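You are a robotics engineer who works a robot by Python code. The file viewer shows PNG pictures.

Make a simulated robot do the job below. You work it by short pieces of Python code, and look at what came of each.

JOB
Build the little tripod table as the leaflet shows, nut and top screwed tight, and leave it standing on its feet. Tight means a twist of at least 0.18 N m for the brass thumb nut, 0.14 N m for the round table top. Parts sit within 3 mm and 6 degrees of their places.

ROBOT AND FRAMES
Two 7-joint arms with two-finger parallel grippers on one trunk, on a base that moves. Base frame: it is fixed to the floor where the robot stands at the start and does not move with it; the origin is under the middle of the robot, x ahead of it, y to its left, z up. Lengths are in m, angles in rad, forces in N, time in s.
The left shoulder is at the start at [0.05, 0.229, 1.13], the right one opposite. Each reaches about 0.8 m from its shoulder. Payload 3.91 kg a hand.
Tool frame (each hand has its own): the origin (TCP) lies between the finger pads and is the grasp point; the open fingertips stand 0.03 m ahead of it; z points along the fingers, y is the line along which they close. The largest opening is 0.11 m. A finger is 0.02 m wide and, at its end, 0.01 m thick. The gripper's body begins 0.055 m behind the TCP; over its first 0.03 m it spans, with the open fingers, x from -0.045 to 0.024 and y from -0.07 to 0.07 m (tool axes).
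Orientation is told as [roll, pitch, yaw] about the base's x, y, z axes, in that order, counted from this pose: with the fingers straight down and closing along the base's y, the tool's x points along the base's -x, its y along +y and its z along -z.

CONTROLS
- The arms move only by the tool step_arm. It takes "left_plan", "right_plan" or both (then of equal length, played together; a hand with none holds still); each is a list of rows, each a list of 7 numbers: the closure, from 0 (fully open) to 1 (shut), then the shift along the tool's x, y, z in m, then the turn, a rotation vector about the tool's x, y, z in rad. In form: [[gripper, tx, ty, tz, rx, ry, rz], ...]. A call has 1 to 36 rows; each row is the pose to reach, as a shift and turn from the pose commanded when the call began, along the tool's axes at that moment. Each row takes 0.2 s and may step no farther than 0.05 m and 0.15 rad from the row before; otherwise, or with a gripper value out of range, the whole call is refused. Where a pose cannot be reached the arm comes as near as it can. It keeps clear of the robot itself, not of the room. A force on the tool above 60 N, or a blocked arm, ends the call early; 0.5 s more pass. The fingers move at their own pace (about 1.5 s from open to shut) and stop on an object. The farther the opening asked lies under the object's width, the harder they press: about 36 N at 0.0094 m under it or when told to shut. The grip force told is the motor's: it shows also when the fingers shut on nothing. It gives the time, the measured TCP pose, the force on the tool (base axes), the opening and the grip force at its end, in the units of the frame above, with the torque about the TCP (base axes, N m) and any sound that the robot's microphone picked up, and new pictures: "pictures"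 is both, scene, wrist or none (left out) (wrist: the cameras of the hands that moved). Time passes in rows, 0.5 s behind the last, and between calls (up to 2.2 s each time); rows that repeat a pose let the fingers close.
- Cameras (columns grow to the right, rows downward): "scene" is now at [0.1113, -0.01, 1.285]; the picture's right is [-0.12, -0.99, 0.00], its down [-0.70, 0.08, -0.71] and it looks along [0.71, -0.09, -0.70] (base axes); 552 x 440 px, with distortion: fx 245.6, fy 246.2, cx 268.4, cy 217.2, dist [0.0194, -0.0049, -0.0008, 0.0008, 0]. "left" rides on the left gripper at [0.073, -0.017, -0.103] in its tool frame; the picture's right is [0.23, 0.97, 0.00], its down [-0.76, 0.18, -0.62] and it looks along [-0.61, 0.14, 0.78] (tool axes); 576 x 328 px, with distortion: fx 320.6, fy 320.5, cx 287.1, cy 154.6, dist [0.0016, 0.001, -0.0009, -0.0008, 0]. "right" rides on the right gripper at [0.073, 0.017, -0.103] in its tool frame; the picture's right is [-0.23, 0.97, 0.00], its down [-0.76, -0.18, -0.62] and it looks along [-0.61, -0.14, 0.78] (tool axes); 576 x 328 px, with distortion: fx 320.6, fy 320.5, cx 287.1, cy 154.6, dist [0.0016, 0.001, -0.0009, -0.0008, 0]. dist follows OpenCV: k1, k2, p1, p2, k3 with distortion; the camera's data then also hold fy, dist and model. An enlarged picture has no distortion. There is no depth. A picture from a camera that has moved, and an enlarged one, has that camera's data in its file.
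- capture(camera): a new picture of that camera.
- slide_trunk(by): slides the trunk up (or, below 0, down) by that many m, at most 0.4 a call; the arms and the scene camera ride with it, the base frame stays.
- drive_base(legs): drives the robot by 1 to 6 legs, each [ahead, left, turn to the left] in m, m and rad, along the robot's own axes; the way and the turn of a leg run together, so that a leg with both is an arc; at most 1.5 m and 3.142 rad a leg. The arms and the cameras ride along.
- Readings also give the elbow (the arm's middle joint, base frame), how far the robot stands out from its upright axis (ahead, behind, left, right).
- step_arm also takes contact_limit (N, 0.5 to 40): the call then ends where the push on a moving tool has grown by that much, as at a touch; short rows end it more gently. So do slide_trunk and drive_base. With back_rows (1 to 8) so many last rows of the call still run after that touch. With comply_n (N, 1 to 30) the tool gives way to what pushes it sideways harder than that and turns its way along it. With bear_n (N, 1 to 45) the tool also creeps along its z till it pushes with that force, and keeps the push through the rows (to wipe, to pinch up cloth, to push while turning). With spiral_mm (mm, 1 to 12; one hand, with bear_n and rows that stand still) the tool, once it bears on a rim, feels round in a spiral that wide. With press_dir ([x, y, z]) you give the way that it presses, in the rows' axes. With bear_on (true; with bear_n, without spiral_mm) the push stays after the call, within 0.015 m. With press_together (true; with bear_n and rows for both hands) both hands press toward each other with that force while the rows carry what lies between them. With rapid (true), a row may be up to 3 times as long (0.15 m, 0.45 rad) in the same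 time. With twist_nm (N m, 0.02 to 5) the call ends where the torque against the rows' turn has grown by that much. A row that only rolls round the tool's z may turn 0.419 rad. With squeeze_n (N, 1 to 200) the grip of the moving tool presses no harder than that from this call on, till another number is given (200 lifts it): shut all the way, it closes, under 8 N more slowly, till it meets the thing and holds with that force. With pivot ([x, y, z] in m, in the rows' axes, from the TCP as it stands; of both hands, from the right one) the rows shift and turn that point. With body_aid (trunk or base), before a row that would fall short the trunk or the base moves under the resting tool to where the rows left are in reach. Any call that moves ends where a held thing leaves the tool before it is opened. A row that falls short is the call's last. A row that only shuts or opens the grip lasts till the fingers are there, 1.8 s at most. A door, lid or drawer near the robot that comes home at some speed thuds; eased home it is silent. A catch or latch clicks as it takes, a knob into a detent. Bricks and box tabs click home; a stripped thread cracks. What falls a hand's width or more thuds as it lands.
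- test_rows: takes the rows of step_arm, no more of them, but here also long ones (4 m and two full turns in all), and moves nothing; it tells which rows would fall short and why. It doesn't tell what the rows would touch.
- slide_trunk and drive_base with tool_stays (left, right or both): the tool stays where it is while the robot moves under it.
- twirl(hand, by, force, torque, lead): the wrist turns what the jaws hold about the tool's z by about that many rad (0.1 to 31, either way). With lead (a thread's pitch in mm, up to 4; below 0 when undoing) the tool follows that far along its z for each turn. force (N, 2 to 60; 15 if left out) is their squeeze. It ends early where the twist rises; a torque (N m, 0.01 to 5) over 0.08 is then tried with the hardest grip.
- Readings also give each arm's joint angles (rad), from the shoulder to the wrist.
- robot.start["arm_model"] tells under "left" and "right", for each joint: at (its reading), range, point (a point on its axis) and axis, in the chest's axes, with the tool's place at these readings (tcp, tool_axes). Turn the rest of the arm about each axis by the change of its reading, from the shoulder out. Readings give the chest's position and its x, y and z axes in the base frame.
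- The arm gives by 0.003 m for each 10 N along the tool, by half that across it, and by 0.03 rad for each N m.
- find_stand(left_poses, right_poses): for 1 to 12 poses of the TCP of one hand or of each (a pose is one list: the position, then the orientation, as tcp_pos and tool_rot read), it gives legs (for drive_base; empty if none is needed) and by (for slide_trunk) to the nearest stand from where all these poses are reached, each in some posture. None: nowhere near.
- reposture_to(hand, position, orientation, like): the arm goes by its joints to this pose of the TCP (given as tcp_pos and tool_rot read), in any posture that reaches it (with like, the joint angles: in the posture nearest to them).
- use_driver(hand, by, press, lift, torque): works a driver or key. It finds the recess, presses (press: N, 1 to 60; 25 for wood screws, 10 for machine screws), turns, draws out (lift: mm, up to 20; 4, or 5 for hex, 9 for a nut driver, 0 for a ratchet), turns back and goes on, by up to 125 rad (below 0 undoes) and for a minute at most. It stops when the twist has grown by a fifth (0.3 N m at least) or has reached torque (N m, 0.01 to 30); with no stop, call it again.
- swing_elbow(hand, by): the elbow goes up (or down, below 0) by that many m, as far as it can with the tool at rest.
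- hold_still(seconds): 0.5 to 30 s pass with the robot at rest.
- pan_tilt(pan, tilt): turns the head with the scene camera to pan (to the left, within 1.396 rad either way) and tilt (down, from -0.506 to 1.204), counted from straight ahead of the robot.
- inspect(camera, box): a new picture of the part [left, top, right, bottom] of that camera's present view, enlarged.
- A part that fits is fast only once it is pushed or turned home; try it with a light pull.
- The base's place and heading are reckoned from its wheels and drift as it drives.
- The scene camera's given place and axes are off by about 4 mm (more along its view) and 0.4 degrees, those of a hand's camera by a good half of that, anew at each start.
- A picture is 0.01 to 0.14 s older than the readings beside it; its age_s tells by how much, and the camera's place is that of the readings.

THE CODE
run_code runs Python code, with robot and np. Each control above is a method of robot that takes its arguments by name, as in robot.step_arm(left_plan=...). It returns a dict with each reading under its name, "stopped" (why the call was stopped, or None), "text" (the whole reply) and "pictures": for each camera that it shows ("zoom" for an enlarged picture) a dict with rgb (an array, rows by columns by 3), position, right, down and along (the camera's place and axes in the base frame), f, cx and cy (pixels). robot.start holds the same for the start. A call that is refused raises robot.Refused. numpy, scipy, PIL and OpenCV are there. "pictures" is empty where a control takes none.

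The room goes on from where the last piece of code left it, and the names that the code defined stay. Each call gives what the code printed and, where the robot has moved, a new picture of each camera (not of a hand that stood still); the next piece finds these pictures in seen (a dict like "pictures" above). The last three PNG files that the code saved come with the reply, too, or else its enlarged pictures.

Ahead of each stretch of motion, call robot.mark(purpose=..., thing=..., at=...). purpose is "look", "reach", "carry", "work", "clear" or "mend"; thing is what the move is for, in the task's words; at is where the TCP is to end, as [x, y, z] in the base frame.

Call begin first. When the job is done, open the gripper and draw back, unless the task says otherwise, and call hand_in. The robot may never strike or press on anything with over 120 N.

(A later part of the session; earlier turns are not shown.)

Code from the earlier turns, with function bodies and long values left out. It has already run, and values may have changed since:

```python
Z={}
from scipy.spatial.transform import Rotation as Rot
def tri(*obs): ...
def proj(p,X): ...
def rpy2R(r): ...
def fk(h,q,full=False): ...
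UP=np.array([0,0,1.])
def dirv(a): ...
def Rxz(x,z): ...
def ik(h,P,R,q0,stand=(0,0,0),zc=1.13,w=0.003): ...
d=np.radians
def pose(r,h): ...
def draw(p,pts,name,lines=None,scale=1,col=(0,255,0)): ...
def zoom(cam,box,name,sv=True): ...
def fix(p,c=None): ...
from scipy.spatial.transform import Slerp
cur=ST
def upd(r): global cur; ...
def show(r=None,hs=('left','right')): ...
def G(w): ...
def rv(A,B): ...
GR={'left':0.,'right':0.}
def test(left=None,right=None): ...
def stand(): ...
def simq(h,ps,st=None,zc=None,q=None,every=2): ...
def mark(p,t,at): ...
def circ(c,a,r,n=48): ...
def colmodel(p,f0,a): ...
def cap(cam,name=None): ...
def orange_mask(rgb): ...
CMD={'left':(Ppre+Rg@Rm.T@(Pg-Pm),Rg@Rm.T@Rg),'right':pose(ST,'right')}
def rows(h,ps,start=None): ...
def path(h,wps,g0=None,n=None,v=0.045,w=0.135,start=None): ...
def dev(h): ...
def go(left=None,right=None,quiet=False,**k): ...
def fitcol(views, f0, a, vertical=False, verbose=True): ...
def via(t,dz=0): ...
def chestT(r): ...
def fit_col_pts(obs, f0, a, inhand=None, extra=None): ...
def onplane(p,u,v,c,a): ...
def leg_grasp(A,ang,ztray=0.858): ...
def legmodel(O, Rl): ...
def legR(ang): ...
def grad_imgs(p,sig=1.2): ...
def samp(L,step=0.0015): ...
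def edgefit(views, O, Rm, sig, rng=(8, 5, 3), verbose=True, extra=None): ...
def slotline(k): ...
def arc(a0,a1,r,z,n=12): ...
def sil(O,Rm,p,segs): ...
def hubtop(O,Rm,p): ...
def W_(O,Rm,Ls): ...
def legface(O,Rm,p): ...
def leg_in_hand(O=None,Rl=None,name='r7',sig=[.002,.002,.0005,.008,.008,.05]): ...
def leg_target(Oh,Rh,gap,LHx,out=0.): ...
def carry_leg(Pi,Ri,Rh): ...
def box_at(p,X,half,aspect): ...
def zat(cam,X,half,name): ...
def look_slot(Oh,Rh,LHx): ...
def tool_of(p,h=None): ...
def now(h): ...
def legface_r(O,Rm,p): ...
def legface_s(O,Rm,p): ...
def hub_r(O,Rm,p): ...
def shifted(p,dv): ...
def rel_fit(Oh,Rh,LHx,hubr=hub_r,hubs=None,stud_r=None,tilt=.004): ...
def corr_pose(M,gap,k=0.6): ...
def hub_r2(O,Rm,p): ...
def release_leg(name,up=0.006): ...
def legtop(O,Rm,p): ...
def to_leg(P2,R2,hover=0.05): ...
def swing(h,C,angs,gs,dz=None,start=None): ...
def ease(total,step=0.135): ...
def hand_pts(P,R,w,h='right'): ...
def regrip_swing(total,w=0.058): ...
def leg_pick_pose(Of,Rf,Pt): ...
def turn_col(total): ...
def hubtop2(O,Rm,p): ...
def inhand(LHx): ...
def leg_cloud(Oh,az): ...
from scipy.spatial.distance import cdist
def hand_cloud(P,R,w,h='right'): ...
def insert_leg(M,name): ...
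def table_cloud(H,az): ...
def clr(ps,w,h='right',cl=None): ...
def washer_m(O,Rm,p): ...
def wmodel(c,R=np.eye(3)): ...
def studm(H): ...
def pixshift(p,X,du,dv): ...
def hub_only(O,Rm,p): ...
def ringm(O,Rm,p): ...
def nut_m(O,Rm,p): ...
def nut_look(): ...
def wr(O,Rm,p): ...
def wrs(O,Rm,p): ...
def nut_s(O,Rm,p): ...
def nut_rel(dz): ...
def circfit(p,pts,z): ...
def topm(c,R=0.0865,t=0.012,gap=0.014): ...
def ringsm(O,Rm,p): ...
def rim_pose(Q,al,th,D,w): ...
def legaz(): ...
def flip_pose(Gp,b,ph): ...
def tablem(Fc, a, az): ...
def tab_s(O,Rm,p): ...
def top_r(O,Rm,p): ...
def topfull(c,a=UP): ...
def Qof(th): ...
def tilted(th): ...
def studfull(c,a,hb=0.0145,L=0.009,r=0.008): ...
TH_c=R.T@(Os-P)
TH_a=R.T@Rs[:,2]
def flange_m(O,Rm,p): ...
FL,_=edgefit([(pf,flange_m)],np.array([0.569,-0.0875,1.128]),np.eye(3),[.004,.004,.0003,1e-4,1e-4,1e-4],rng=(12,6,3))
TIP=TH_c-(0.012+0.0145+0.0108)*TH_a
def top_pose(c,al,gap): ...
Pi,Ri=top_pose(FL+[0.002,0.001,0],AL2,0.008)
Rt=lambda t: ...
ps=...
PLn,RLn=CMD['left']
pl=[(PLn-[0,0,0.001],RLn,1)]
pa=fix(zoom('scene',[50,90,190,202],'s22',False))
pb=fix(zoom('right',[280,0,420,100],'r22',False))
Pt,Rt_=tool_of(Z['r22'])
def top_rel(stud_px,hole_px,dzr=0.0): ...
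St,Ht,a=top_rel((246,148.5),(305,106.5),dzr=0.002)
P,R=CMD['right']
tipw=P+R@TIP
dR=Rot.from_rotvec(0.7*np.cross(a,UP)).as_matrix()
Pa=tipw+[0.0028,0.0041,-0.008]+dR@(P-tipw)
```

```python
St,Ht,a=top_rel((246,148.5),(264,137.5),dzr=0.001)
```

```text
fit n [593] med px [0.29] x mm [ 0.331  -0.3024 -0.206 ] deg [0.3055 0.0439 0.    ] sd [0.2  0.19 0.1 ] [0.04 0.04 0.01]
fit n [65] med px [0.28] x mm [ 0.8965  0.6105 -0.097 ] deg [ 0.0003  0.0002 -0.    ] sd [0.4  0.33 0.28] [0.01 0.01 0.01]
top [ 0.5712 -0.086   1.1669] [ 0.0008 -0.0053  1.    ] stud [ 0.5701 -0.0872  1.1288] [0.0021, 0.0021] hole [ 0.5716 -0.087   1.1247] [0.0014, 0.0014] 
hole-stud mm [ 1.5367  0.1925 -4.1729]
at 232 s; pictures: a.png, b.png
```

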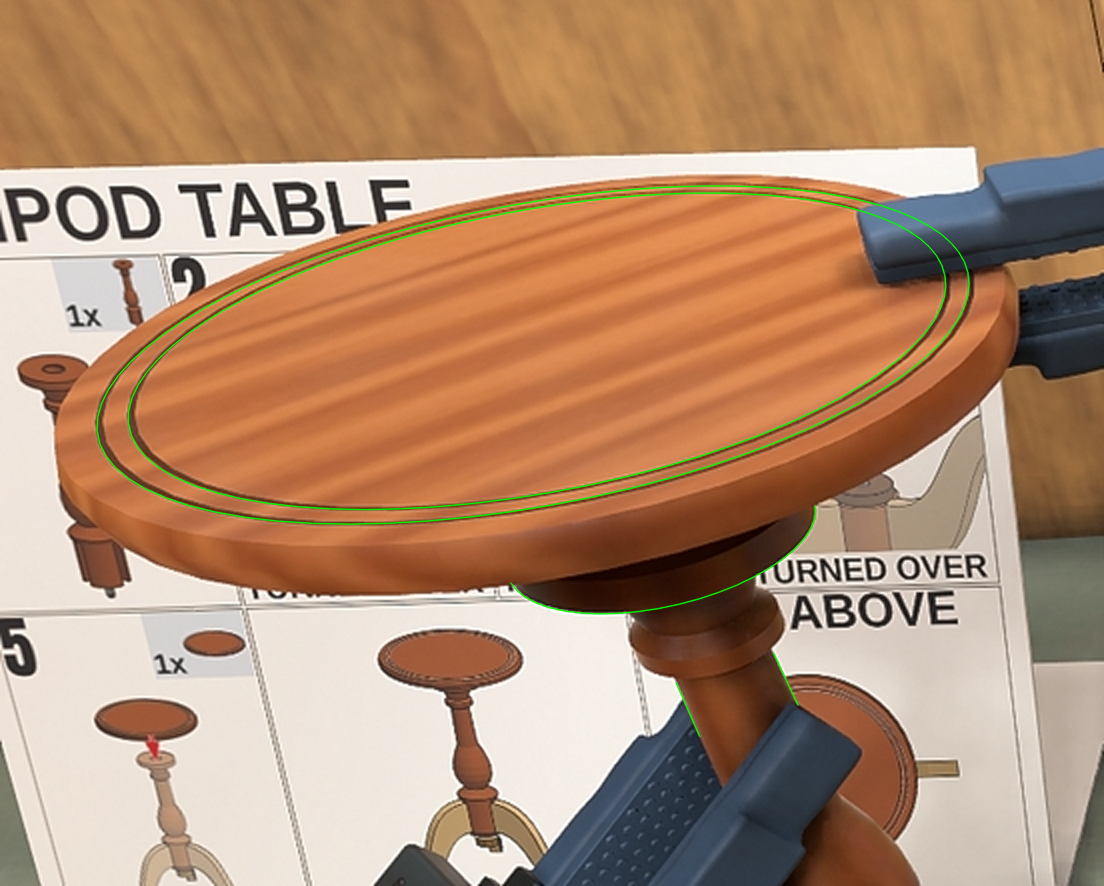

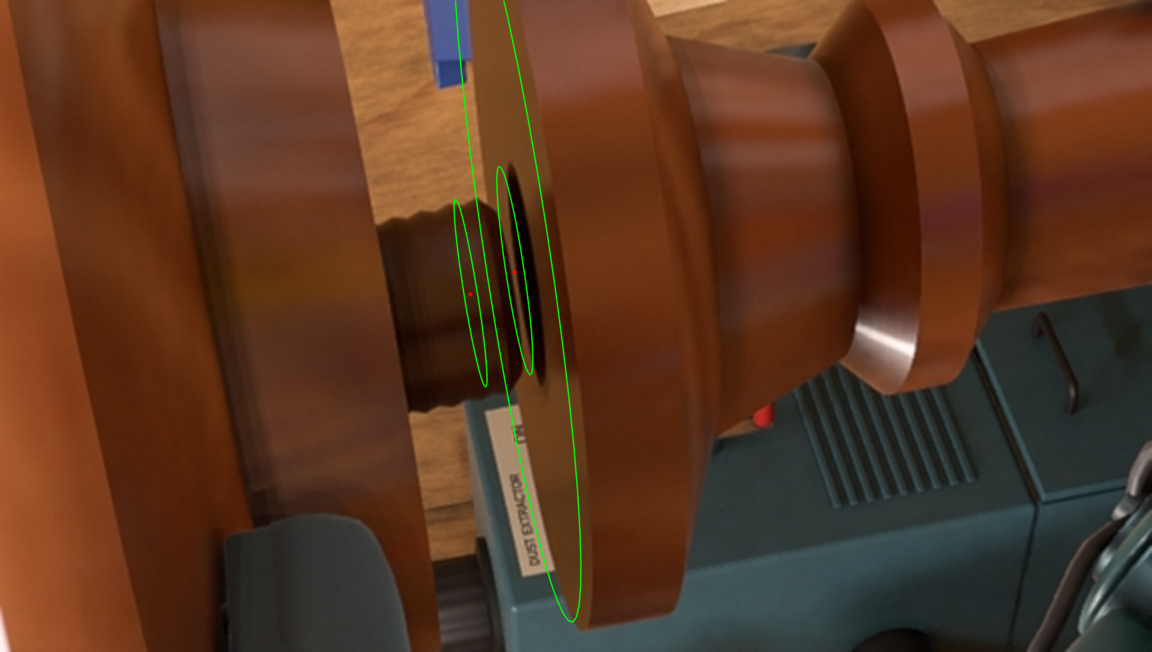

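```python
P,R=CMD['right'];P=P+[0.0014,0.0004,0]
mark('carry','round table top',P-[0,0,0.007])
r=go(right=[(P-[0,0,z],R,1) for z in np.arange(0.0003,0.017,0.0014)],contact_limit=3.5);print(P,cur['left_wrist_force'])
zoom('right',[280,0,420,100],'b');
```

```text
t 234.4 stopped: stopped in row 8 (right hand): the force on the tool changed by as much as was asked; the commanded pose now lies on the row's line, as far along as the tool got
right [ 0.6218 -0.1631  1.1554] [-1.566  0.003 -2.582] F [-0.3, 0.5, 1.5] T [-0.26, 0.04, 0.01] w 0.0122 g 35.9 
   q [1.841, 0.4, -1.953, 1.335, 0.426, 1.037, -0.234] el [0.5743, -0.5811, 1.2078]
right joints allow a turn about the tool's z of: [3.491, -3.491] | trunk travel left (down, up): [-0.359, 0.144] | robot x, y, heading: [0.1641, -0.3422, 0.248] | stands out: [0.614, 0.295, 0.477, 0.405] | chest position: [0.1675, -0.3397, 1.1388] | stopped in row 8 (right hand): the force on the tool changed by as much as was asked; the commanded pose now lies on the row's line, as far along as the tool got
dev right [0. 0. 0.] [0. 0. 0.]
[ 0.6212 -0.1639  1.1616] [-0.2, 0.3, -0.4]
at 234 s; pictures: scene, right, b.png
```

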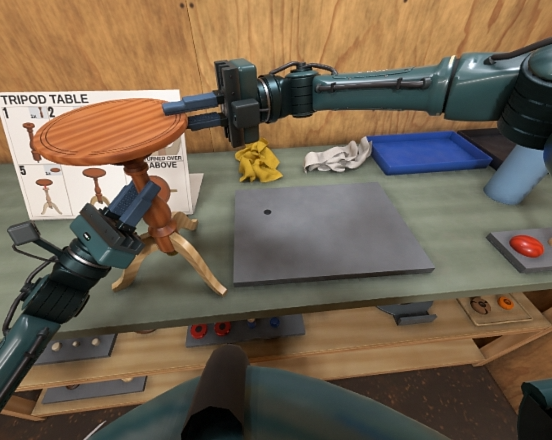

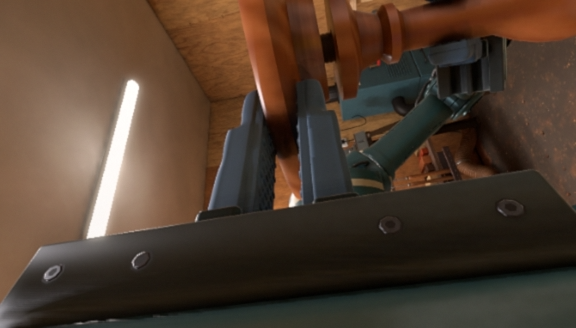

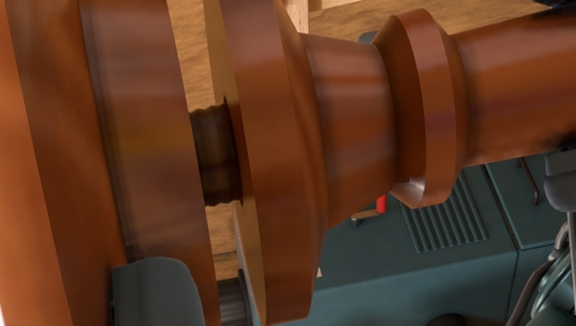

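```python
P,R=CMD['right'];AX2=P+R@TH_c;print(AX2)
a_=ease(d(-52),step=0.075);sw=swing('right',AX2,a_,[1.]*len(a_),dz=a_/(2*np.pi)*0.0025)
test(right=sw);mark('work','round table top',sw[-1][0])
r=go(right=sw,contact_limit=9);print(cur['left_wrist_force'],cur['left_ft_torque'])
zoom('right',[280,0,420,100],'b');
```

```text
[ 0.573  -0.0844  1.1601]
14 rows: every row is in reach
t 238.3 stopped: None
right [ 0.541  -0.1743  1.1551] [-1.562  0.001  2.788] F [0.8, -1.4, 2.5] T [-0.3, 0.05, -0.14] w 0.0122 g 36.6 
   q [1.286, 0.548, -1.23, 2.306, 0.262, -0.791, -0.436] el [0.5646, -0.6262, 1.0688]
right joints allow a turn about the tool's z of: [2.967, -4.538] | trunk travel left (down, up): [-0.359, 0.144] | robot x, y, heading: [0.1641, -0.3422, 0.248] | stands out: [0.481, 0.295, 0.477, 0.44] | chest position: [0.1676, -0.3396, 1.1392]
dev right [-0.068  -2.9866  0.0611] [-0.0031  0.0033 -0.0056]
[-1.2, 1.2, -3.6] [0.14, -0.12, -0.03]
at 238 s; pictures: scene, right, b.png
```

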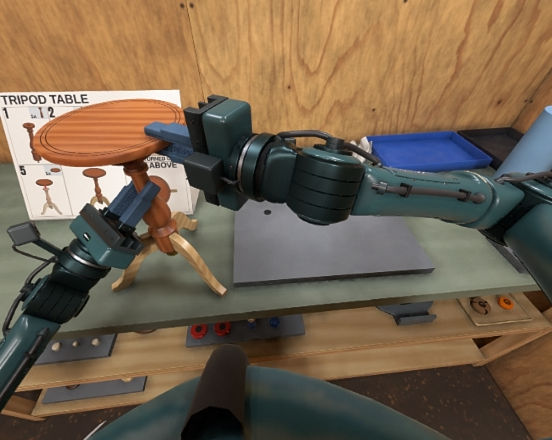

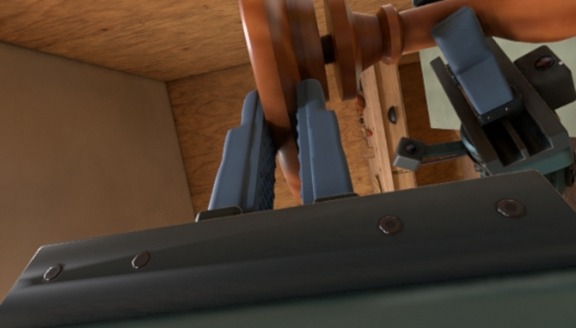

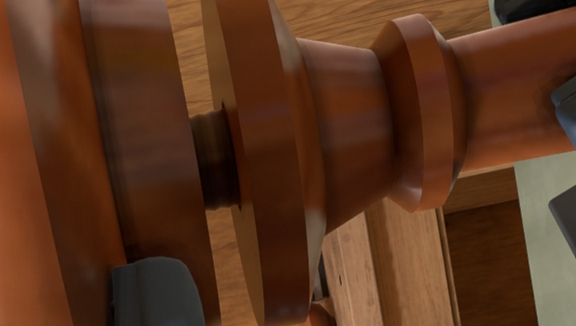

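```python
P,R=CMD['right'];P=P+[0,0,0.001];g=G(0.034);Pb=P-0.05*R[:,2]+0.015*R[:,0]
ps=[(P,R,g),(P-0.01*R[:,2],R,g),(P-0.033*R[:,2]+0.004*R[:,0],R,g),(Pb,R,g)];test(right=ps)
mark('clear','round table top',Pb)
r=go(right=ps);print(cur['left_wrist_force'])
zoom('right',[260,0,420,100],'b');
```

```text
4 rows: every row is in reach
t 240.4 stopped: None
right [ 0.5375 -0.2242  1.1568] [-1.566  0.006  2.794] F [0.1, 0.7, -0.3] T [0.0, 0.01, -0.01] w 0.0342 g 0.0 
   q [1.272, 0.747, -1.194, 2.435, 0.323, -0.719, -0.438] el [0.5464, -0.6815, 1.0762]
right joints allow a turn about the tool's z of: [3.665, -4.363] | trunk travel left (down, up): [-0.359, 0.144] | robot x, y, heading: [0.1641, -0.3422, 0.248] | stands out: [0.482, 0.295, 0.477, 0.493] | chest position: [0.1676, -0.3396, 1.1392]
dev right [-0.6185 -0.7692  0.4763] [-0.001  -0.0028  0.0004]
[-0.1, -0.5, -2.3]
at 240 s; pictures: scene, right, b.png
```

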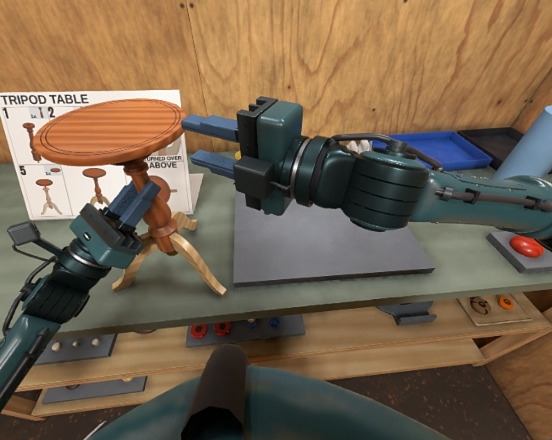

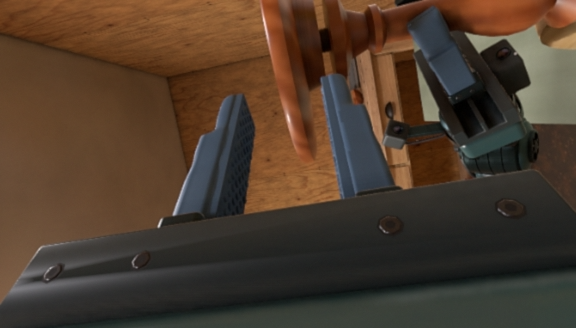

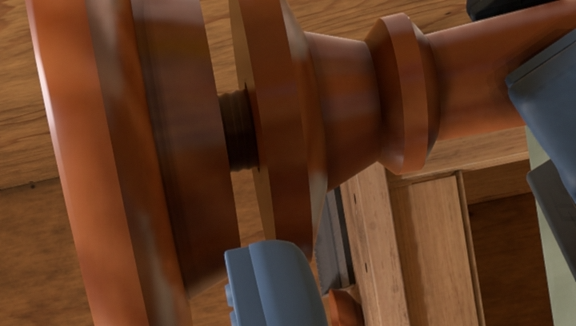

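```python
import inspect as _i
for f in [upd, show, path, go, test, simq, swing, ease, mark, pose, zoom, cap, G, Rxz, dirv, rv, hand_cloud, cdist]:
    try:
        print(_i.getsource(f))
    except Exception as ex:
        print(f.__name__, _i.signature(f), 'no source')
print(CMD, GR)
r0=robot.capture(camera='scene')
print(r0['text'])
from PIL import Image
Image.fromarray(r0['pictures']['scene']['rgb']).resize((1104,880)).save('s0.png')
```

```text
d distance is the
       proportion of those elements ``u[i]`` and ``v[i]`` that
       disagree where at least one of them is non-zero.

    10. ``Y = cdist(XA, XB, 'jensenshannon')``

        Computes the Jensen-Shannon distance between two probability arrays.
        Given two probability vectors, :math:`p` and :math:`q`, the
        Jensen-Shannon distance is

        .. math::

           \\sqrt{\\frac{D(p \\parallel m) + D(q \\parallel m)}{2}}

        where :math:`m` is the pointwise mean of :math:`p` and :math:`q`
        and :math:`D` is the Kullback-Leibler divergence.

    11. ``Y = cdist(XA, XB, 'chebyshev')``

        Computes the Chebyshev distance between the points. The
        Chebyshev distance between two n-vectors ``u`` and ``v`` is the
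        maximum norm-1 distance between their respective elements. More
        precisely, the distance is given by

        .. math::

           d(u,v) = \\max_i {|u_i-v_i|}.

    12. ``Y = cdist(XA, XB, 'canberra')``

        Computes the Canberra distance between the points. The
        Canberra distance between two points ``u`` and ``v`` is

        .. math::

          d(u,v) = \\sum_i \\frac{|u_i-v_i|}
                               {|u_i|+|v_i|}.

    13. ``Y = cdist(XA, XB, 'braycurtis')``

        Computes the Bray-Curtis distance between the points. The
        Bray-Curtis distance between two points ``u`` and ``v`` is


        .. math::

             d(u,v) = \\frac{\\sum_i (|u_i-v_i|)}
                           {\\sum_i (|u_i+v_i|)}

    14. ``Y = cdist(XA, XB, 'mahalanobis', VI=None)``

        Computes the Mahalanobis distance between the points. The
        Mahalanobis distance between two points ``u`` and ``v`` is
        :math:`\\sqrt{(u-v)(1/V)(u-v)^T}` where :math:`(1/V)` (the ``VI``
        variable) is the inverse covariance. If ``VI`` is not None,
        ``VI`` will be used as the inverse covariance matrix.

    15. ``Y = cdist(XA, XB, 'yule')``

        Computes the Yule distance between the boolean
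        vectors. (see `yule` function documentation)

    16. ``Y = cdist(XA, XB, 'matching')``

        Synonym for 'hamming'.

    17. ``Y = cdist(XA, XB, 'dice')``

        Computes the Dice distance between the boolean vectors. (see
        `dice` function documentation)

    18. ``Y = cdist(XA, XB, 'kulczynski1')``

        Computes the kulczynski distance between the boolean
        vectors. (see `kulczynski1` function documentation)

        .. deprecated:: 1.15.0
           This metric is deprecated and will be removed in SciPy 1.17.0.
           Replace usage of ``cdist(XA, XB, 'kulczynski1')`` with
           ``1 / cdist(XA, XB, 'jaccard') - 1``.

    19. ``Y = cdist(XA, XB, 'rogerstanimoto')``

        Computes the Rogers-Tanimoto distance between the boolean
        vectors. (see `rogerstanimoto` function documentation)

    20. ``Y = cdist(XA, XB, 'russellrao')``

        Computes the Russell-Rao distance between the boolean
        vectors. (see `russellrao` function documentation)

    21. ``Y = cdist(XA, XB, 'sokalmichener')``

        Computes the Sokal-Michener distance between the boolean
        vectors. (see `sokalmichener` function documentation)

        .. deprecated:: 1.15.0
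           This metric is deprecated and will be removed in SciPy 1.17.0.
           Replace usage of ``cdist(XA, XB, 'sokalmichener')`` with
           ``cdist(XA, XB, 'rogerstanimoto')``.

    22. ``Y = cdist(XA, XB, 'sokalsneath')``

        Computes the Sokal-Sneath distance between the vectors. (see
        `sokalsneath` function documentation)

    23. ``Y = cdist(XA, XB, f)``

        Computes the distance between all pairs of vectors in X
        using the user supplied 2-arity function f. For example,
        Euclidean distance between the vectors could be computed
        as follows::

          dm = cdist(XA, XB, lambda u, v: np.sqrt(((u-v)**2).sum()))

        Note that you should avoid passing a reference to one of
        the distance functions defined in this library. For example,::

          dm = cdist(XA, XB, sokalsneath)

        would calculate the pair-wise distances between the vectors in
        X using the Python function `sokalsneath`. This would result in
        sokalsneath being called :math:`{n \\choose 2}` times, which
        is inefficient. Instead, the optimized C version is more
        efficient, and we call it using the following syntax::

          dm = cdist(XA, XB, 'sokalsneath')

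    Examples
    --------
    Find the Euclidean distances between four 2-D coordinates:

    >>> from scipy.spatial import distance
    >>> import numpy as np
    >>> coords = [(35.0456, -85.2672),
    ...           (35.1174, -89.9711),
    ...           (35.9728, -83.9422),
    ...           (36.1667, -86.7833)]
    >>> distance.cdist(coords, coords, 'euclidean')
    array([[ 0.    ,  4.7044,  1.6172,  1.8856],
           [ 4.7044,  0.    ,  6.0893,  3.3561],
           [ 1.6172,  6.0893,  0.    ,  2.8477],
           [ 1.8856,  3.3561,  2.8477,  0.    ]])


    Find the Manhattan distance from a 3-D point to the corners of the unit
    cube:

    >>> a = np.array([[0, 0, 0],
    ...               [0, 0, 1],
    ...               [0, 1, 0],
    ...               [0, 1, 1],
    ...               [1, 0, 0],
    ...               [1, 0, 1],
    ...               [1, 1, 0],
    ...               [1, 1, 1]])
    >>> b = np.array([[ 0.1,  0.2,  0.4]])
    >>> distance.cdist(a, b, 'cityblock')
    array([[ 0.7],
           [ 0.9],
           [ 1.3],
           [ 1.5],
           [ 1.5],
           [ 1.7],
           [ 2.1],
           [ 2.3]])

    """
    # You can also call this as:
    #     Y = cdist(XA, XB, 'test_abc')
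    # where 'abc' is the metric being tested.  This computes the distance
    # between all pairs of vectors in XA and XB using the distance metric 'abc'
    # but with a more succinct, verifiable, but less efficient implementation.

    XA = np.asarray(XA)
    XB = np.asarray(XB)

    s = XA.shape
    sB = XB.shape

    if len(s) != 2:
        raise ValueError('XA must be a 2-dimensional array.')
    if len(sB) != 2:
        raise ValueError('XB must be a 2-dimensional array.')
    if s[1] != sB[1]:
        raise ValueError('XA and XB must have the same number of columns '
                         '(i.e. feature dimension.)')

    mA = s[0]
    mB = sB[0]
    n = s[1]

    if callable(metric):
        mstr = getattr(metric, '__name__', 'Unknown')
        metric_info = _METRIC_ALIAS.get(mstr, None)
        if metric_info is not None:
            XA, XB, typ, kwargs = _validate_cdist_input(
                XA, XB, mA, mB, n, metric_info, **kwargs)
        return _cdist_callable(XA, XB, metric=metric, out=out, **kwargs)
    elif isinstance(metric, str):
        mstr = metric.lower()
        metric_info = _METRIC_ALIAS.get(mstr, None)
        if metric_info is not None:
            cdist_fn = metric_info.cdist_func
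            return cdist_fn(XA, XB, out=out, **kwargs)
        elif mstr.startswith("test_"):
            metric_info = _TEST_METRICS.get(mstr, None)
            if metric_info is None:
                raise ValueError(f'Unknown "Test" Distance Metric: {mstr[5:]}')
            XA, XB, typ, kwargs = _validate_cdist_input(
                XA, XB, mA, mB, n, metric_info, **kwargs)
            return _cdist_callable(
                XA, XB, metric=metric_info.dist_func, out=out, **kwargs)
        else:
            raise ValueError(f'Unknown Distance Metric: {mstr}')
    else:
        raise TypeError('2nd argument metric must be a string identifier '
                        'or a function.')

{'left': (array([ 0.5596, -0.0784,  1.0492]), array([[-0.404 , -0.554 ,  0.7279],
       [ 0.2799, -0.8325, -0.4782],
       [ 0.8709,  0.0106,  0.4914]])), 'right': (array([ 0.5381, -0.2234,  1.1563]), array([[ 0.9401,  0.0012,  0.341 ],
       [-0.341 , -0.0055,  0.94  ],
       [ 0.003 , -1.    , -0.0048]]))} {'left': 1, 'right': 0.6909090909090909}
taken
at 240 s; pictures: s0.png
```

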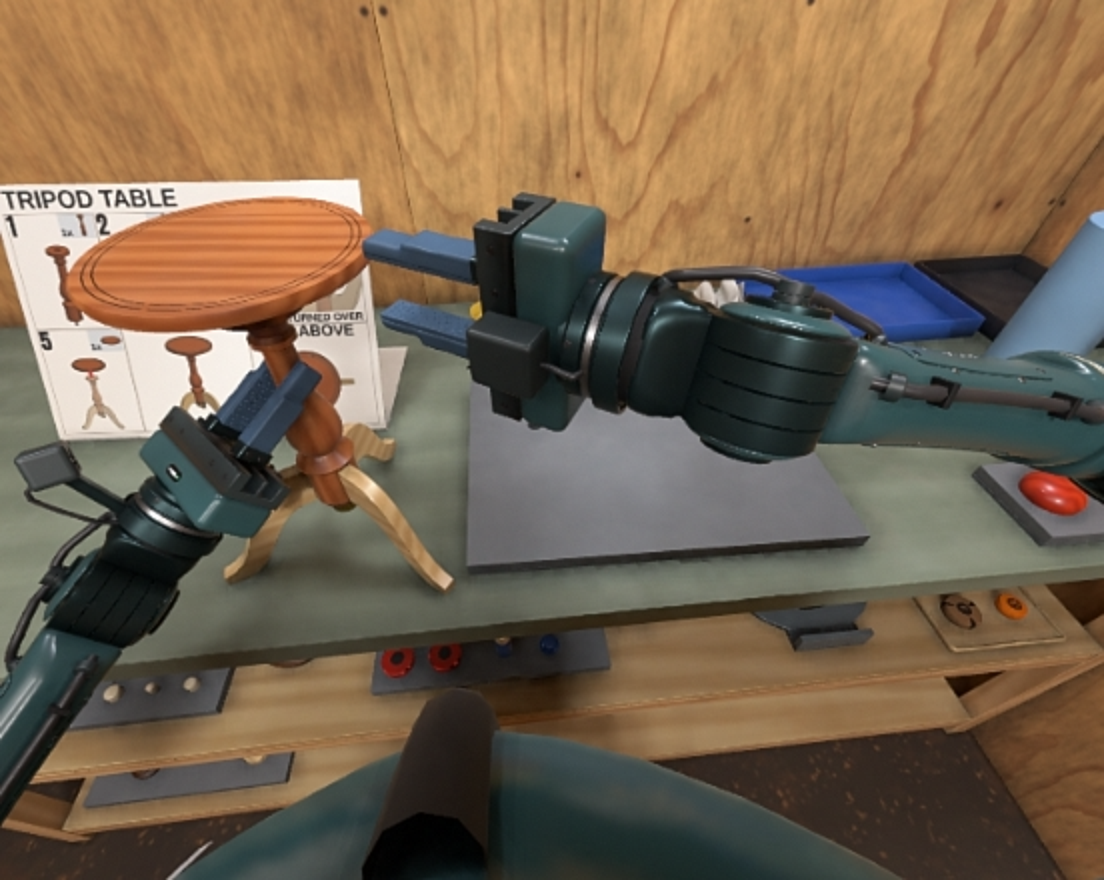

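```python
print(cur['text'])
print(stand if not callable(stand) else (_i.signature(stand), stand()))
qL=np.array(cur['left_joint angles']); qR=np.array(cur['right_joint angles'])
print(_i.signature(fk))
for h in ['left','right']:
    print(h,[ (np.round(j['range'],2)).tolist() for j in robot.start['arm_model'][h]['joints']] if 'joints' in robot.start['arm_model'][h] else robot.start['arm_model'][h].keys())
```

```text
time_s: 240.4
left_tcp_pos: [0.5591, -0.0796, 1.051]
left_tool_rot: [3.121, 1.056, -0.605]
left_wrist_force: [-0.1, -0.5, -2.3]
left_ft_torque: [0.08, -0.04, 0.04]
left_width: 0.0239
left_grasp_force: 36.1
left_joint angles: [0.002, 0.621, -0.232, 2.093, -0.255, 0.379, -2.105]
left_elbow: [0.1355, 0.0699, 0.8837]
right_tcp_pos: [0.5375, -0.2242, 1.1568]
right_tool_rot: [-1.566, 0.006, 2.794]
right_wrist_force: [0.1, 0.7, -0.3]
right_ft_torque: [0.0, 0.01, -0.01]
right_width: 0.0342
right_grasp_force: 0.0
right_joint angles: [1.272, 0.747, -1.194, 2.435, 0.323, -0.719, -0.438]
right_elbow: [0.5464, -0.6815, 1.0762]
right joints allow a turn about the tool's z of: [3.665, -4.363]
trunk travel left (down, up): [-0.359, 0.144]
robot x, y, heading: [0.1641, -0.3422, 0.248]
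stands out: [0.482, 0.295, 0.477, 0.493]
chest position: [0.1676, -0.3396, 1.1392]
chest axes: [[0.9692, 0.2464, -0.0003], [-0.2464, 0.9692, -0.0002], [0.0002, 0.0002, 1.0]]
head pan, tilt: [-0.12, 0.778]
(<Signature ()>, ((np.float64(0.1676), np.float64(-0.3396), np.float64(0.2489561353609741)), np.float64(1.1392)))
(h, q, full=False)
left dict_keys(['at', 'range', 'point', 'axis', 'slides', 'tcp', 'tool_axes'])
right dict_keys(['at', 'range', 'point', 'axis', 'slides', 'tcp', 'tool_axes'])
at 240 s; pictures: none, as the robot has not moved
```

```python
st,zc0=stand()
print(robot.start['arm_model']['left']['range'],robot.start['arm_model']['right']['range'])
print(fk('left',qL,full=True))
PL,RL=CMD['left']
q=qL.copy()
for dz in [0,0.05,0.1,0.12,0.14]:
    o=ik('left',PL,RL,q,stand=st,zc=zc0+dz); q=o[0]
    print(dz,[np.round(x,3) for x in o])
AXc=np.array([0.5725,-0.0855,0])
for dz in [0.0,0.06,0.1,0.12,0.14]:
  for zt in [1.19,1.205]:
    q=qR.copy()
    Rt=rpy2R([0,0,d(170)])
    o=ik('right',AXc+[0,0,zt],Rt,np.array([1.2,0.7,-1.2,1.5,0.3,-0.7,-1.4]),stand=st,zc=zc0+dz)
    print(dz,zt,[np.round(x,3) for x in o])
```

```text
[[-1.15192, 2.96706], [-0.40143, 2.56563], [-2.56563, 2.56563], [0.03491, 2.51327], [-2.86234, 2.86234], [-2.00713, 2.00713], [-3.00197, 3.00197]] [[-1.15192, 2.96706], [-0.40143, 2.56563], [-2.56563, 2.56563], [0.03491, 2.51327], [-2.86234, 2.86234], [-2.00713, 2.00713], [-3.00197, 3.00197]]
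(array([ 0.4442,  0.1563, -0.089 ]), array([[-0.324 , -0.7416,  0.5874],
       [ 0.3727, -0.6707, -0.6413],
       [ 0.8695,  0.0111,  0.4937]]), array([[ 0.05  ,  0.1646,  0.    ],
       [ 0.05  ,  0.229 ,  0.    ],
       [ 0.0502,  0.2831, -0.0756],
       [ 0.07  ,  0.4056, -0.2548],
       [ 0.1607,  0.3705, -0.2422],
       [ 0.3326,  0.2782, -0.1828],
       [ 0.3649,  0.2429, -0.1557]]), array([[ 0.    , -1.    ,  0.    ],
       [ 1.    ,  0.    ,  0.0019],
       [-0.0016, -0.5819,  0.8133],
       [-0.2289, -0.7915, -0.5667],
       [-0.8429,  0.4523, -0.2913],
       [-0.0986, -0.6622, -0.7428],
       [-0.5874,  0.6413, -0.4937]]))
0 [array([ 0.001,  0.623, -0.232,  2.092, -0.255,  0.38 , -2.105]), np.float64(0.0), np.float64(0.422), array([ 0.07 ,  0.406, -0.254])]
0.05 [array([-0.057,  0.552, -0.237,  1.974, -0.272,  0.524, -2.185]), np.float64(0.0), np.float64(0.54), array([ 0.054,  0.387, -0.267])]
0.1 [array([-0.084,  0.488, -0.248,  1.832, -0.281,  0.667, -2.26 ]), np.float64(0.0), np.float64(0.681), array([ 0.046,  0.37 , -0.277])]
0.12 [array([-0.087,  0.464, -0.253,  1.769, -0.285,  0.724, -2.288]), np.float64(0.0), np.float64(0.714), array([ 0.045,  0.363, -0.28 ])]
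0.14 [array([-0.086,  0.441, -0.259,  1.702, -0.288,  0.782, -2.315]), np.float64(0.0), np.float64(0.687), array([ 0.045,  0.357, -0.283])]
0.0 1.19 [array([ 2.056, -0.401, -1.417,  0.556,  1.853, -1.906, -1.677]), np.float64(0.004), np.float64(0.0), array([ 0.294, -0.09 ,  0.132])]
0.0 1.205 [array([ 2.106, -0.401, -1.475,  0.53 ,  1.936, -1.9  , -1.697]), np.float64(0.007), np.float64(0.0), array([ 0.288, -0.09 ,  0.143])]
0.06 1.19 [array([ 1.742, -0.391, -1.035,  0.765,  1.332, -2.007, -1.573]), np.float64(0.0), np.float64(0.0), array([ 0.324, -0.095,  0.058])]
0.06 1.205 [array([ 1.797, -0.401, -1.049,  0.712,  1.375, -2.007, -1.593]), np.float64(0.0), np.float64(0.0), array([ 0.319, -0.092,  0.072])]
0.1 1.19 [array([ 1.604, -0.374, -1.003,  0.872,  1.215, -2.007, -1.542]), np.float64(0.0), np.float64(0.0), array([ 0.332, -0.1  ,  0.02 ])]
0.1 1.205 [array([ 1.655, -0.379, -1.014,  0.837,  1.26 , -2.007, -1.55 ]), np.float64(0.0), np.float64(0.0), array([ 0.33 , -0.099,  0.034])]
0.12 1.19 [array([ 1.539, -0.369, -0.994,  0.913,  1.159, -2.004, -1.537]), np.float64(0.0), np.float64(0.003), array([ 0.333, -0.102,  0.002])]
0.12 1.205 [array([ 1.587, -0.373, -1.   ,  0.883,  1.199, -2.007, -1.541]), np.float64(0.0), np.float64(0.0), array([ 0.332, -0.1  ,  0.015])]
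0.14 1.19 [array([ 1.496, -0.354, -1.024,  0.946,  1.151, -1.979, -1.526]), np.float64(0.0), np.float64(0.028), array([ 0.335, -0.106, -0.011])]
0.14 1.205 [array([ 1.528, -0.365, -1.002,  0.922,  1.158, -1.998, -1.534]), np.float64(0.0), np.float64(0.009), array([ 0.334, -0.103, -0.001])]
at 240 s; pictures: none, as the robot has not moved
```

```python
rng=np.random.default_rng(0)
lo=np.array(robot.start['arm_model']['right']['range'])[:,0]; hi=np.array(robot.start['arm_model']['right']['range'])[:,1]
for dz in [0.1,0.14]:
    sols=[]
    for k in range(60):
        q0=lo+(hi-lo)*rng.uniform(0.1,0.9,7)
        o=ik('right',AXc+[0,0,1.195],rpy2R([0,0,d(170)]),q0,stand=st,zc=zc0+dz)
        if o[1]<0.001: sols.append(o)
    sols.sort(key=lambda o:-o[2])
    print(dz,len(sols))
    for o in sols[:40:3]: print(np.round(o[0],2),round(o[2],3),np.round(o[3],3))
```

```text
0.1 19
[ 1.89 -0.29 -1.52  0.86  1.83 -1.73 -1.53] 0.107 [ 0.326 -0.12   0.091]
[ 2.   -0.3  -1.73  0.86 -1.07  1.63  1.57] 0.101 [ 0.315 -0.118  0.118]
[ 1.74 -0.32 -1.25  0.86  1.52 -1.88 -1.52] 0.079 [ 0.333 -0.113  0.056]
[ 1.62 -0.38 -1.01  0.86 -1.91  2.01  1.6 ] 0.0 [ 0.331 -0.1    0.025]
[ 2.25 -0.4  -2.22  0.86 -0.49  1.44  1.38] 0.0 [ 0.274 -0.093  0.167]
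[ 1.62 -0.38 -1.01  0.86  1.23 -2.01 -1.55] 0.0 [ 0.331 -0.099  0.025]
[ 1.62 -0.38 -1.01  0.86  1.23 -2.01 -1.54] 0.0 [ 0.331 -0.1    0.025]
0.14 26
[ 1.81 -0.27 -1.54  0.94 -1.36  1.68  1.64] 0.131 [ 0.335 -0.127  0.07 ]
[ 1.76 -0.27 -1.46  0.94  1.69 -1.72 -1.49] 0.128 [ 0.337 -0.126  0.058]
[ 1.73 -0.28 -1.41  0.94 -1.52  1.76  1.66] 0.124 [ 0.339 -0.125  0.049]
[ 1.7  -0.28 -1.37  0.94 -1.56  1.78  1.66] 0.119 [ 0.339 -0.124  0.043]
[ 2.05 -0.31 -1.95  0.94 -0.89  1.46  1.54] 0.09 [ 0.31  -0.116  0.127]
[ 1.55 -0.33 -1.1   0.94  1.26 -1.94 -1.51] 0.067 [ 0.337 -0.11   0.003]
[ 1.48 -0.37 -0.98  0.94  1.1  -2.01 -1.54] 0.0 [ 0.333 -0.102 -0.013]
[ 1.49 -0.37 -0.98  0.94 -2.04  2.01  1.6 ] 0.0 [ 0.333 -0.101 -0.013]
[ 1.49 -0.37 -0.98  0.94 -2.04  2.01  1.6 ] 0.0 [ 0.333 -0.101 -0.013]
at 240 s; pictures: none, as the robot has not moved
```

```python
mark('reach','round table top',[0.5725,-0.0855,1.205])
z_before=cur['chest position'][2]
r=robot.slide_trunk(by=0.14,tool_stays='left',contact_limit=12)
upd(r); print(r['text'])
print('dz',cur['chest position'][2]-z_before)
```

```text
time_s: 249.7
left_tcp_pos: [0.5591, -0.0797, 1.051]
left_tool_rot: [3.121, 1.054, -0.607]
left_wrist_force: [-0.4, 0.4, -2.9]
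left_ft_torque: [0.04, -0.01, 0.0]
left_width: 0.0239
left_grasp_force: 36.5
left_joint angles: [-0.087, 0.44, -0.257, 1.714, -0.291, 0.773, -2.309]
left_elbow: [0.1258, 0.0172, 0.9958]
right_tcp_pos: [0.5375, -0.2241, 1.2957]
right_tool_rot: [-1.566, 0.006, 2.794]
right_wrist_force: [0.5, 0.0, 0.4]
right_ft_torque: [-0.01, 0.03, 0.0]
right_width: 0.0342
right_grasp_force: 0.1
right_joint angles: [1.279, 0.744, -1.19, 2.433, 0.332, -0.723, -0.44]
right_elbow: [0.5434, -0.6823, 1.2142]
trunk travel left (down, up): [-0.499, 0.004]
robot x, y, heading: [0.1641, -0.3422, 0.248]
stands out: [0.482, 0.295, 0.423, 0.493]
chest position: [0.1677, -0.3394, 1.2764]
chest axes: [[0.9692, 0.2463, -0.0002], [-0.2463, 0.9692, -0.0001], [0.0002, 0.0001, 1.0]]
head pan, tilt: [-0.12, 0.778]
dz 0.1372
at 250 s; pictures: scene, right
```

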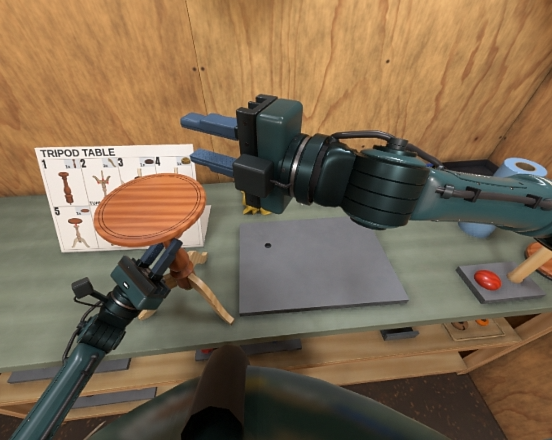

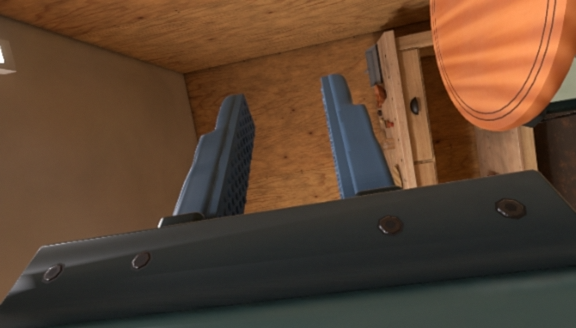

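```python
CMD['right']=(CMD['right'][0]+np.array([0,0,0.139]),CMD['right'][1])
p=zoom('scene',[85,150,225,260],'zt',sv=False)
print(p.keys())
try:
    pf=fix(p,'scene')
except Exception as ex:
    print('fix',ex); pf=fix(p)
th=np.linspace(0,2*np.pi,90)
def ringp(c,r_,z): return np.stack([c[0]+r_*np.cos(th),c[1]+r_*np.sin(th),z+0*th],1)
draw(pf,[np.array([AXc[0],AXc[1],1.16])],'ov',lines=[ringp(AXc,0.0763,1.16),ringp(AXc,0.09,1.154)])
Rend=rpy2R([0,0,d(244)])
P0,R0_=CMD['right']
from scipy.spatial.transform import Slerp
sl=Slerp([0,1],Rot.from_matrix([R0_,Rend]))
Pend=AXc+[0,0,1.205]
wps=[(np.array([0.553,-0.155,1.275]),sl(0.5).as_matrix(),0.3),(np.array([0.570,-0.093,1.232]),sl(0.92).as_matrix(),0.0),(Pend,Rend,0.0)]
ps=path('right',wps)
print(len(ps))
simq('right',ps)
test(right=ps)
```

```text
dict_keys(['position', 'right', 'down', 'along', 'f', 'cx', 'cy', 'age_s', 'rgb', 'cam'])
fix could not convert string to float: 'ne'
Traceback (most recent call last):
  File "code109", line 10, in <module>
    draw(pf,[np.array([AXc[0],AXc[1],1.16])],'ov',lines=[ringp(AXc,0.0763,1.16),ringp(AXc,0.09,1.154)])
    ~~~~^^^^^^^^^^^^^^^^^^^^^^^^^^^^^^^^^^^^^^^^^^^^^^^^^^^^^^^^^^^^^^^^^^^^^^^^^^^^^^^^^^^^^^^^^^^^^^^
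  File "code12", line 13, in draw
    if name: Image.fromarray(im).save(name)
             ~~~~~~~~~~~~~~~~~~~~~~~~^^^^^^
ValueError: unknown file extension:
at 250 s; pictures: 330_zoom.png
```

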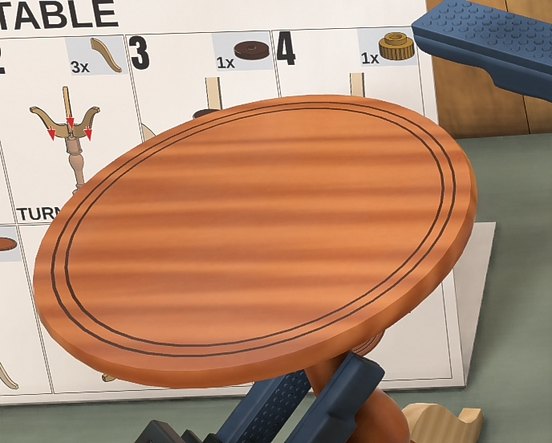

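```python
print(CMD['right'][0])
draw(pf,[np.array([AXc[0],AXc[1],1.16])],'ov.png',lines=[ringp(AXc,0.0763,1.16),ringp(AXc,0.09,1.154)],scale=2)
Rend=rpy2R([0,0,d(244)])
P0,R0_=CMD['right']
from scipy.spatial.transform import Slerp
sl=Slerp([0,1],Rot.from_matrix([R0_,Rend]))
Pend=AXc+[0,0,1.205]
wps=[(np.array([0.553,-0.155,1.275]),sl(0.5).as_matrix(),0.3),(np.array([0.570,-0.093,1.232]),sl(0.92).as_matrix(),0.0),(Pend,Rend,0.0)]
ps=path('right',wps)
print(len(ps))
simq('right',ps)
test(right=ps)
```

```text
[ 0.5381 -0.2234  1.2953]
17
0 [ 1.35  0.75 -1.23  2.4   0.42 -0.68 -0.5 ] err 0.0000 margin 0.11 [ 0.28 -0.43 -0.05]
2 [ 1.65  0.75 -1.44  2.27  0.85 -0.52 -0.83] err 0.0000 margin 0.24 [ 0.29 -0.42  0.02]
4 [ 1.82  0.66 -1.54  2.12  1.42 -0.51 -1.39] err 0.0000 margin 0.40 [ 0.3  -0.4   0.06]
6 [ 1.82  0.54 -1.48  1.94  1.75 -0.73 -1.82] err 0.0000 margin 0.57 [ 0.32 -0.37  0.07]
8 [ 1.84  0.39 -1.47  1.75  1.89 -0.97 -2.08] err 0.0000 margin 0.77 [ 0.33 -0.33  0.08]
10 [ 1.88  0.21 -1.48  1.52  1.96 -1.19 -2.29] err 0.0000 margin 0.61 [ 0.34 -0.28  0.09]
12 [ 1.91  0.02 -1.53  1.28  1.98 -1.39 -2.49] err 0.0000 margin 0.42 [ 0.34 -0.22  0.1 ]
14 [ 1.92 -0.17 -1.59  1.03  1.97 -1.57 -2.7 ] err 0.0000 margin 0.23 [ 0.33 -0.16  0.1 ]
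16 [ 1.9  -0.28 -1.65  0.92  1.93 -1.63 -2.82] err 0.0000 margin 0.12 [ 0.33 -0.12  0.09]
17 rows: every row is in reach
at 250 s; pictures: scene, ov.png
```

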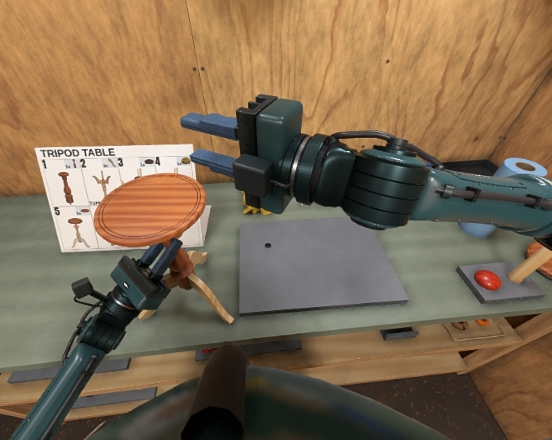

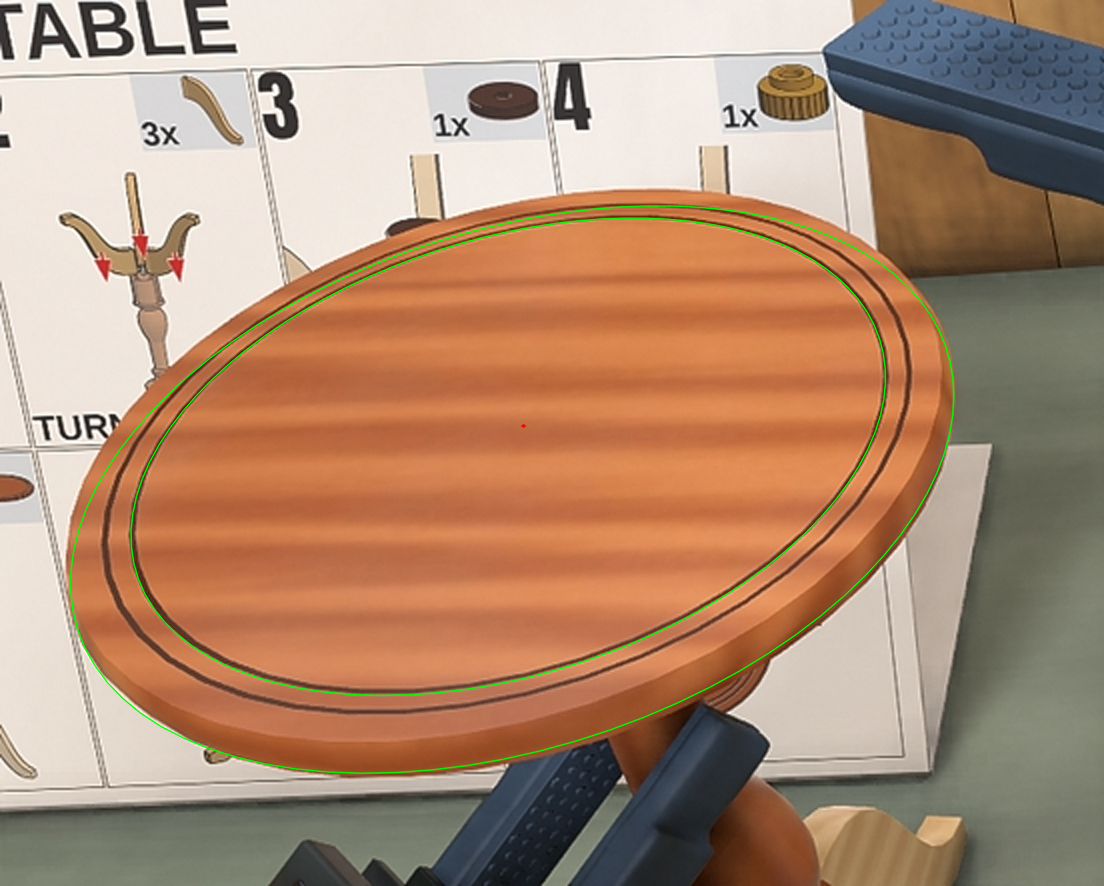

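```python
mark('reach','round table top',Pend)
r=go(right=ps)
print(r['text'])
```

```text
t 253.5 stopped: None
right [ 0.5736 -0.0877  1.2072] [-0.001  0.009 -2.026] F [0.0, 0.1, -0.7] T [0.01, -0.01, -0.01] w 0.1103 g 0.0 
   q [1.963, -0.279, -1.761, 0.93, 2.049, -1.562, -2.838] el [0.5131, -0.3807, 1.3871]
right joints allow a turn about the tool's z of: [3.142, -0.175] | trunk travel left (down, up): [-0.499, 0.004] | robot x, y, heading: [0.1641, -0.3422, 0.248] | stands out: [0.542, 0.295, 0.421, 0.295] | chest position: [0.1682, -0.3412, 1.2801]
dev right [ 1.1 -2.2  2.2] [ 0.0085 -0.0031 -0.0014]
time_s: 253.5
left_tcp_pos: [0.5592, -0.0797, 1.051]
left_tool_rot: [3.119, 1.056, -0.605]
left_wrist_force: [-0.6, 0.3, -2.6]
left_ft_torque: [0.01, 0.0, 0.01]
left_width: 0.0239
left_grasp_force: 36.1
left_joint angles: [-0.087, 0.436, -0.257, 1.702, -0.291, 0.782, -2.314]
left_elbow: [0.1236, 0.0162, 0.9957]
right_tcp_pos: [0.5736, -0.0877, 1.2072]
right_tool_rot: [-0.001, 0.009, -2.026]
right_wrist_force: [0.0, 0.1, -0.7]
right_ft_torque: [0.01, -0.01, -0.01]
right_width: 0.1103
right_grasp_force: 0.0
right_joint angles: [1.963, -0.279, -1.761, 0.93, 2.049, -1.562, -2.838]
right_elbow: [0.5131, -0.3807, 1.3871]
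right joints allow a turn about the tool's z of: [3.142, -0.175]
trunk travel left (down, up): [-0.499, 0.004]
robot x, y, heading: [0.1641, -0.3422, 0.248]
stands out: [0.542, 0.295, 0.421, 0.295]
chest position: [0.1682, -0.3412, 1.2801]
chest axes: [[0.9692, 0.2463, -0.0003], [-0.2463, 0.9692, 0.0], [0.0002, 0.0001, 1.0]]
head pan, tilt: [-0.122, 0.778]
at 253 s; pictures: scene, right
```

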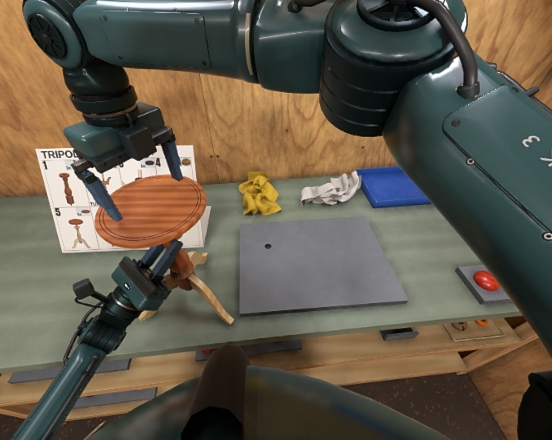

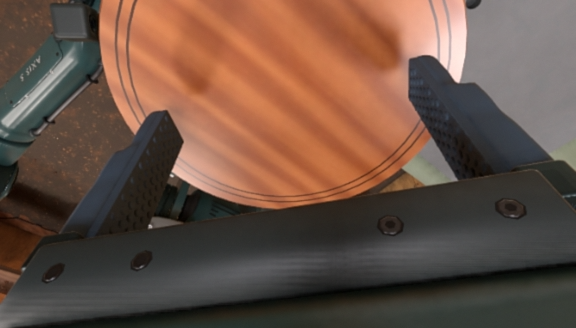

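```python
import cv2
from scipy.optimize import least_squares
from scipy.ndimage import map_coordinates, gaussian_filter
def ringfit(pics,c0,z0,verbose=True,tilt=True):
    # pics: corrected pictures; fit centre, height, tilt from the two dark rings
    x=np.array([c0[0],c0[1],z0,0,0.])
    tt=np.linspace(0,2*np.pi,160,endpoint=False)
    def model(x,r_,t):
        Rm=Rot.from_rotvec([x[3],x[4],0]).as_matrix()
        return x[:3]+np.stack([r_*np.cos(t),r_*np.sin(t),0*t],1)@Rm.T
    for span in [0.006,0.003,0.002]:
        obs=[]
        for p in pics:
            g=p['rgb'].astype(float)[:,:,0]; H,W=g.shape
            col=p['rgb'].astype(float)
            ds=np.linspace(-span,span,61)
            for t in tt:
                ta=np.array([t])
                def prof(r_):
                    Rm=Rot.from_rotvec([x[3],x[4],0]).as_matrix()
                    X=x[:3]+np.outer(r_+ds,[np.cos(t),np.sin(t),0])@Rm.T
                    uv=proj(p,X); return uv
                out=[]
                ok=True
                for r_ in (0.0763,0.0812):
                    uv=prof(r_)
                    if uv.min()<3 or uv[:,0].max()>W-4 or uv[:,1].max()>H-4: ok=False;break
                    v=map_coordinates(g,[uv[:,1],uv[:,0]],order=1)
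                    b=map_coordinates(col[:,:,2],[uv[:,1],uv[:,0]],order=1)
                    out.append((uv,v,b))
                if not ok: continue
                if np.median(out[0][1]-out[0][2])<40 or np.median(out[1][1]-out[1][2])<40: continue
                s=out[0][1]+out[1][1]
                k=int(np.argmin(s))
                if k<2 or k>58: continue
                if np.median(out[0][1])-out[0][1][k]<15 or np.median(out[1][1])-out[1][1][k]<15: continue
                for j,r_ in enumerate((0.0763,0.0812)):
                    uv=out[j][0]
                    t1=proj(p,model(x,r_,np.array([t-0.01,t+0.01]))); tg=t1[1]-t1[0]; tg/=np.linalg.norm(tg)
                    obs.append((p,r_,t,uv[k],np.array([-tg[1],tg[0]])))
        def res(y):
            o=[]
            for p in pics:
                for r_ in (0.0763,0.0812):
                    ob=[q for q in obs if q[0] is p and q[1]==r_]
                    if not ob: continue
                    uv=proj(p,model(y,r_,np.array([q[2] for q in ob])))
                    o.append(((uv-np.array([q[3] for q in ob]))*np.array([q[4] for q in ob])).sum(1))
            o.append(y[3:]/(0.05 if tilt else 0.0001))
            return np.concatenate(o)
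        s=least_squares(res,x,loss='soft_l1',f_scale=0.5,x_scale=[1e-3]*3+[1e-2]*2); x=s.x
    if verbose: print('n',len(obs),'centre',np.round(x[:3],4),'tilt',np.round(x[3:],4),'med res',round(float(np.median(np.abs(s.fun))),2))
    return x
pr=fix(cap('right'))
x=ringfit([pr],AXc,1.16)
x2=ringfit([pr],AXc,1.16,tilt=False)
ps_=fix(zoom('scene',[85,150,225,260],'zt',sv=False))
x3=ringfit([ps_],AXc,1.16)
draw(pr,[x[:3]],'ov.png',lines=[ringp(x,0.0763,x[2])],scale=2)
print(robot.test_rows(right_plan=[[0,0,0,0.015,0,0,0.4*k] for k in range(0,15)])['text'])
```

```text
n 130 centre [ 0.5704 -0.0868  1.1581] tilt [ 0.0034 -0.0007] med res 0.11
n 132 centre [ 0.5705 -0.0866  1.158 ] tilt [0. 0.] med res 0.11
n 282 centre [ 0.5735 -0.0852  1.1598] tilt [0.0011 0.002 ] med res 0.14
every row is in reach
at 253 s; pictures: scene, ov.png
```

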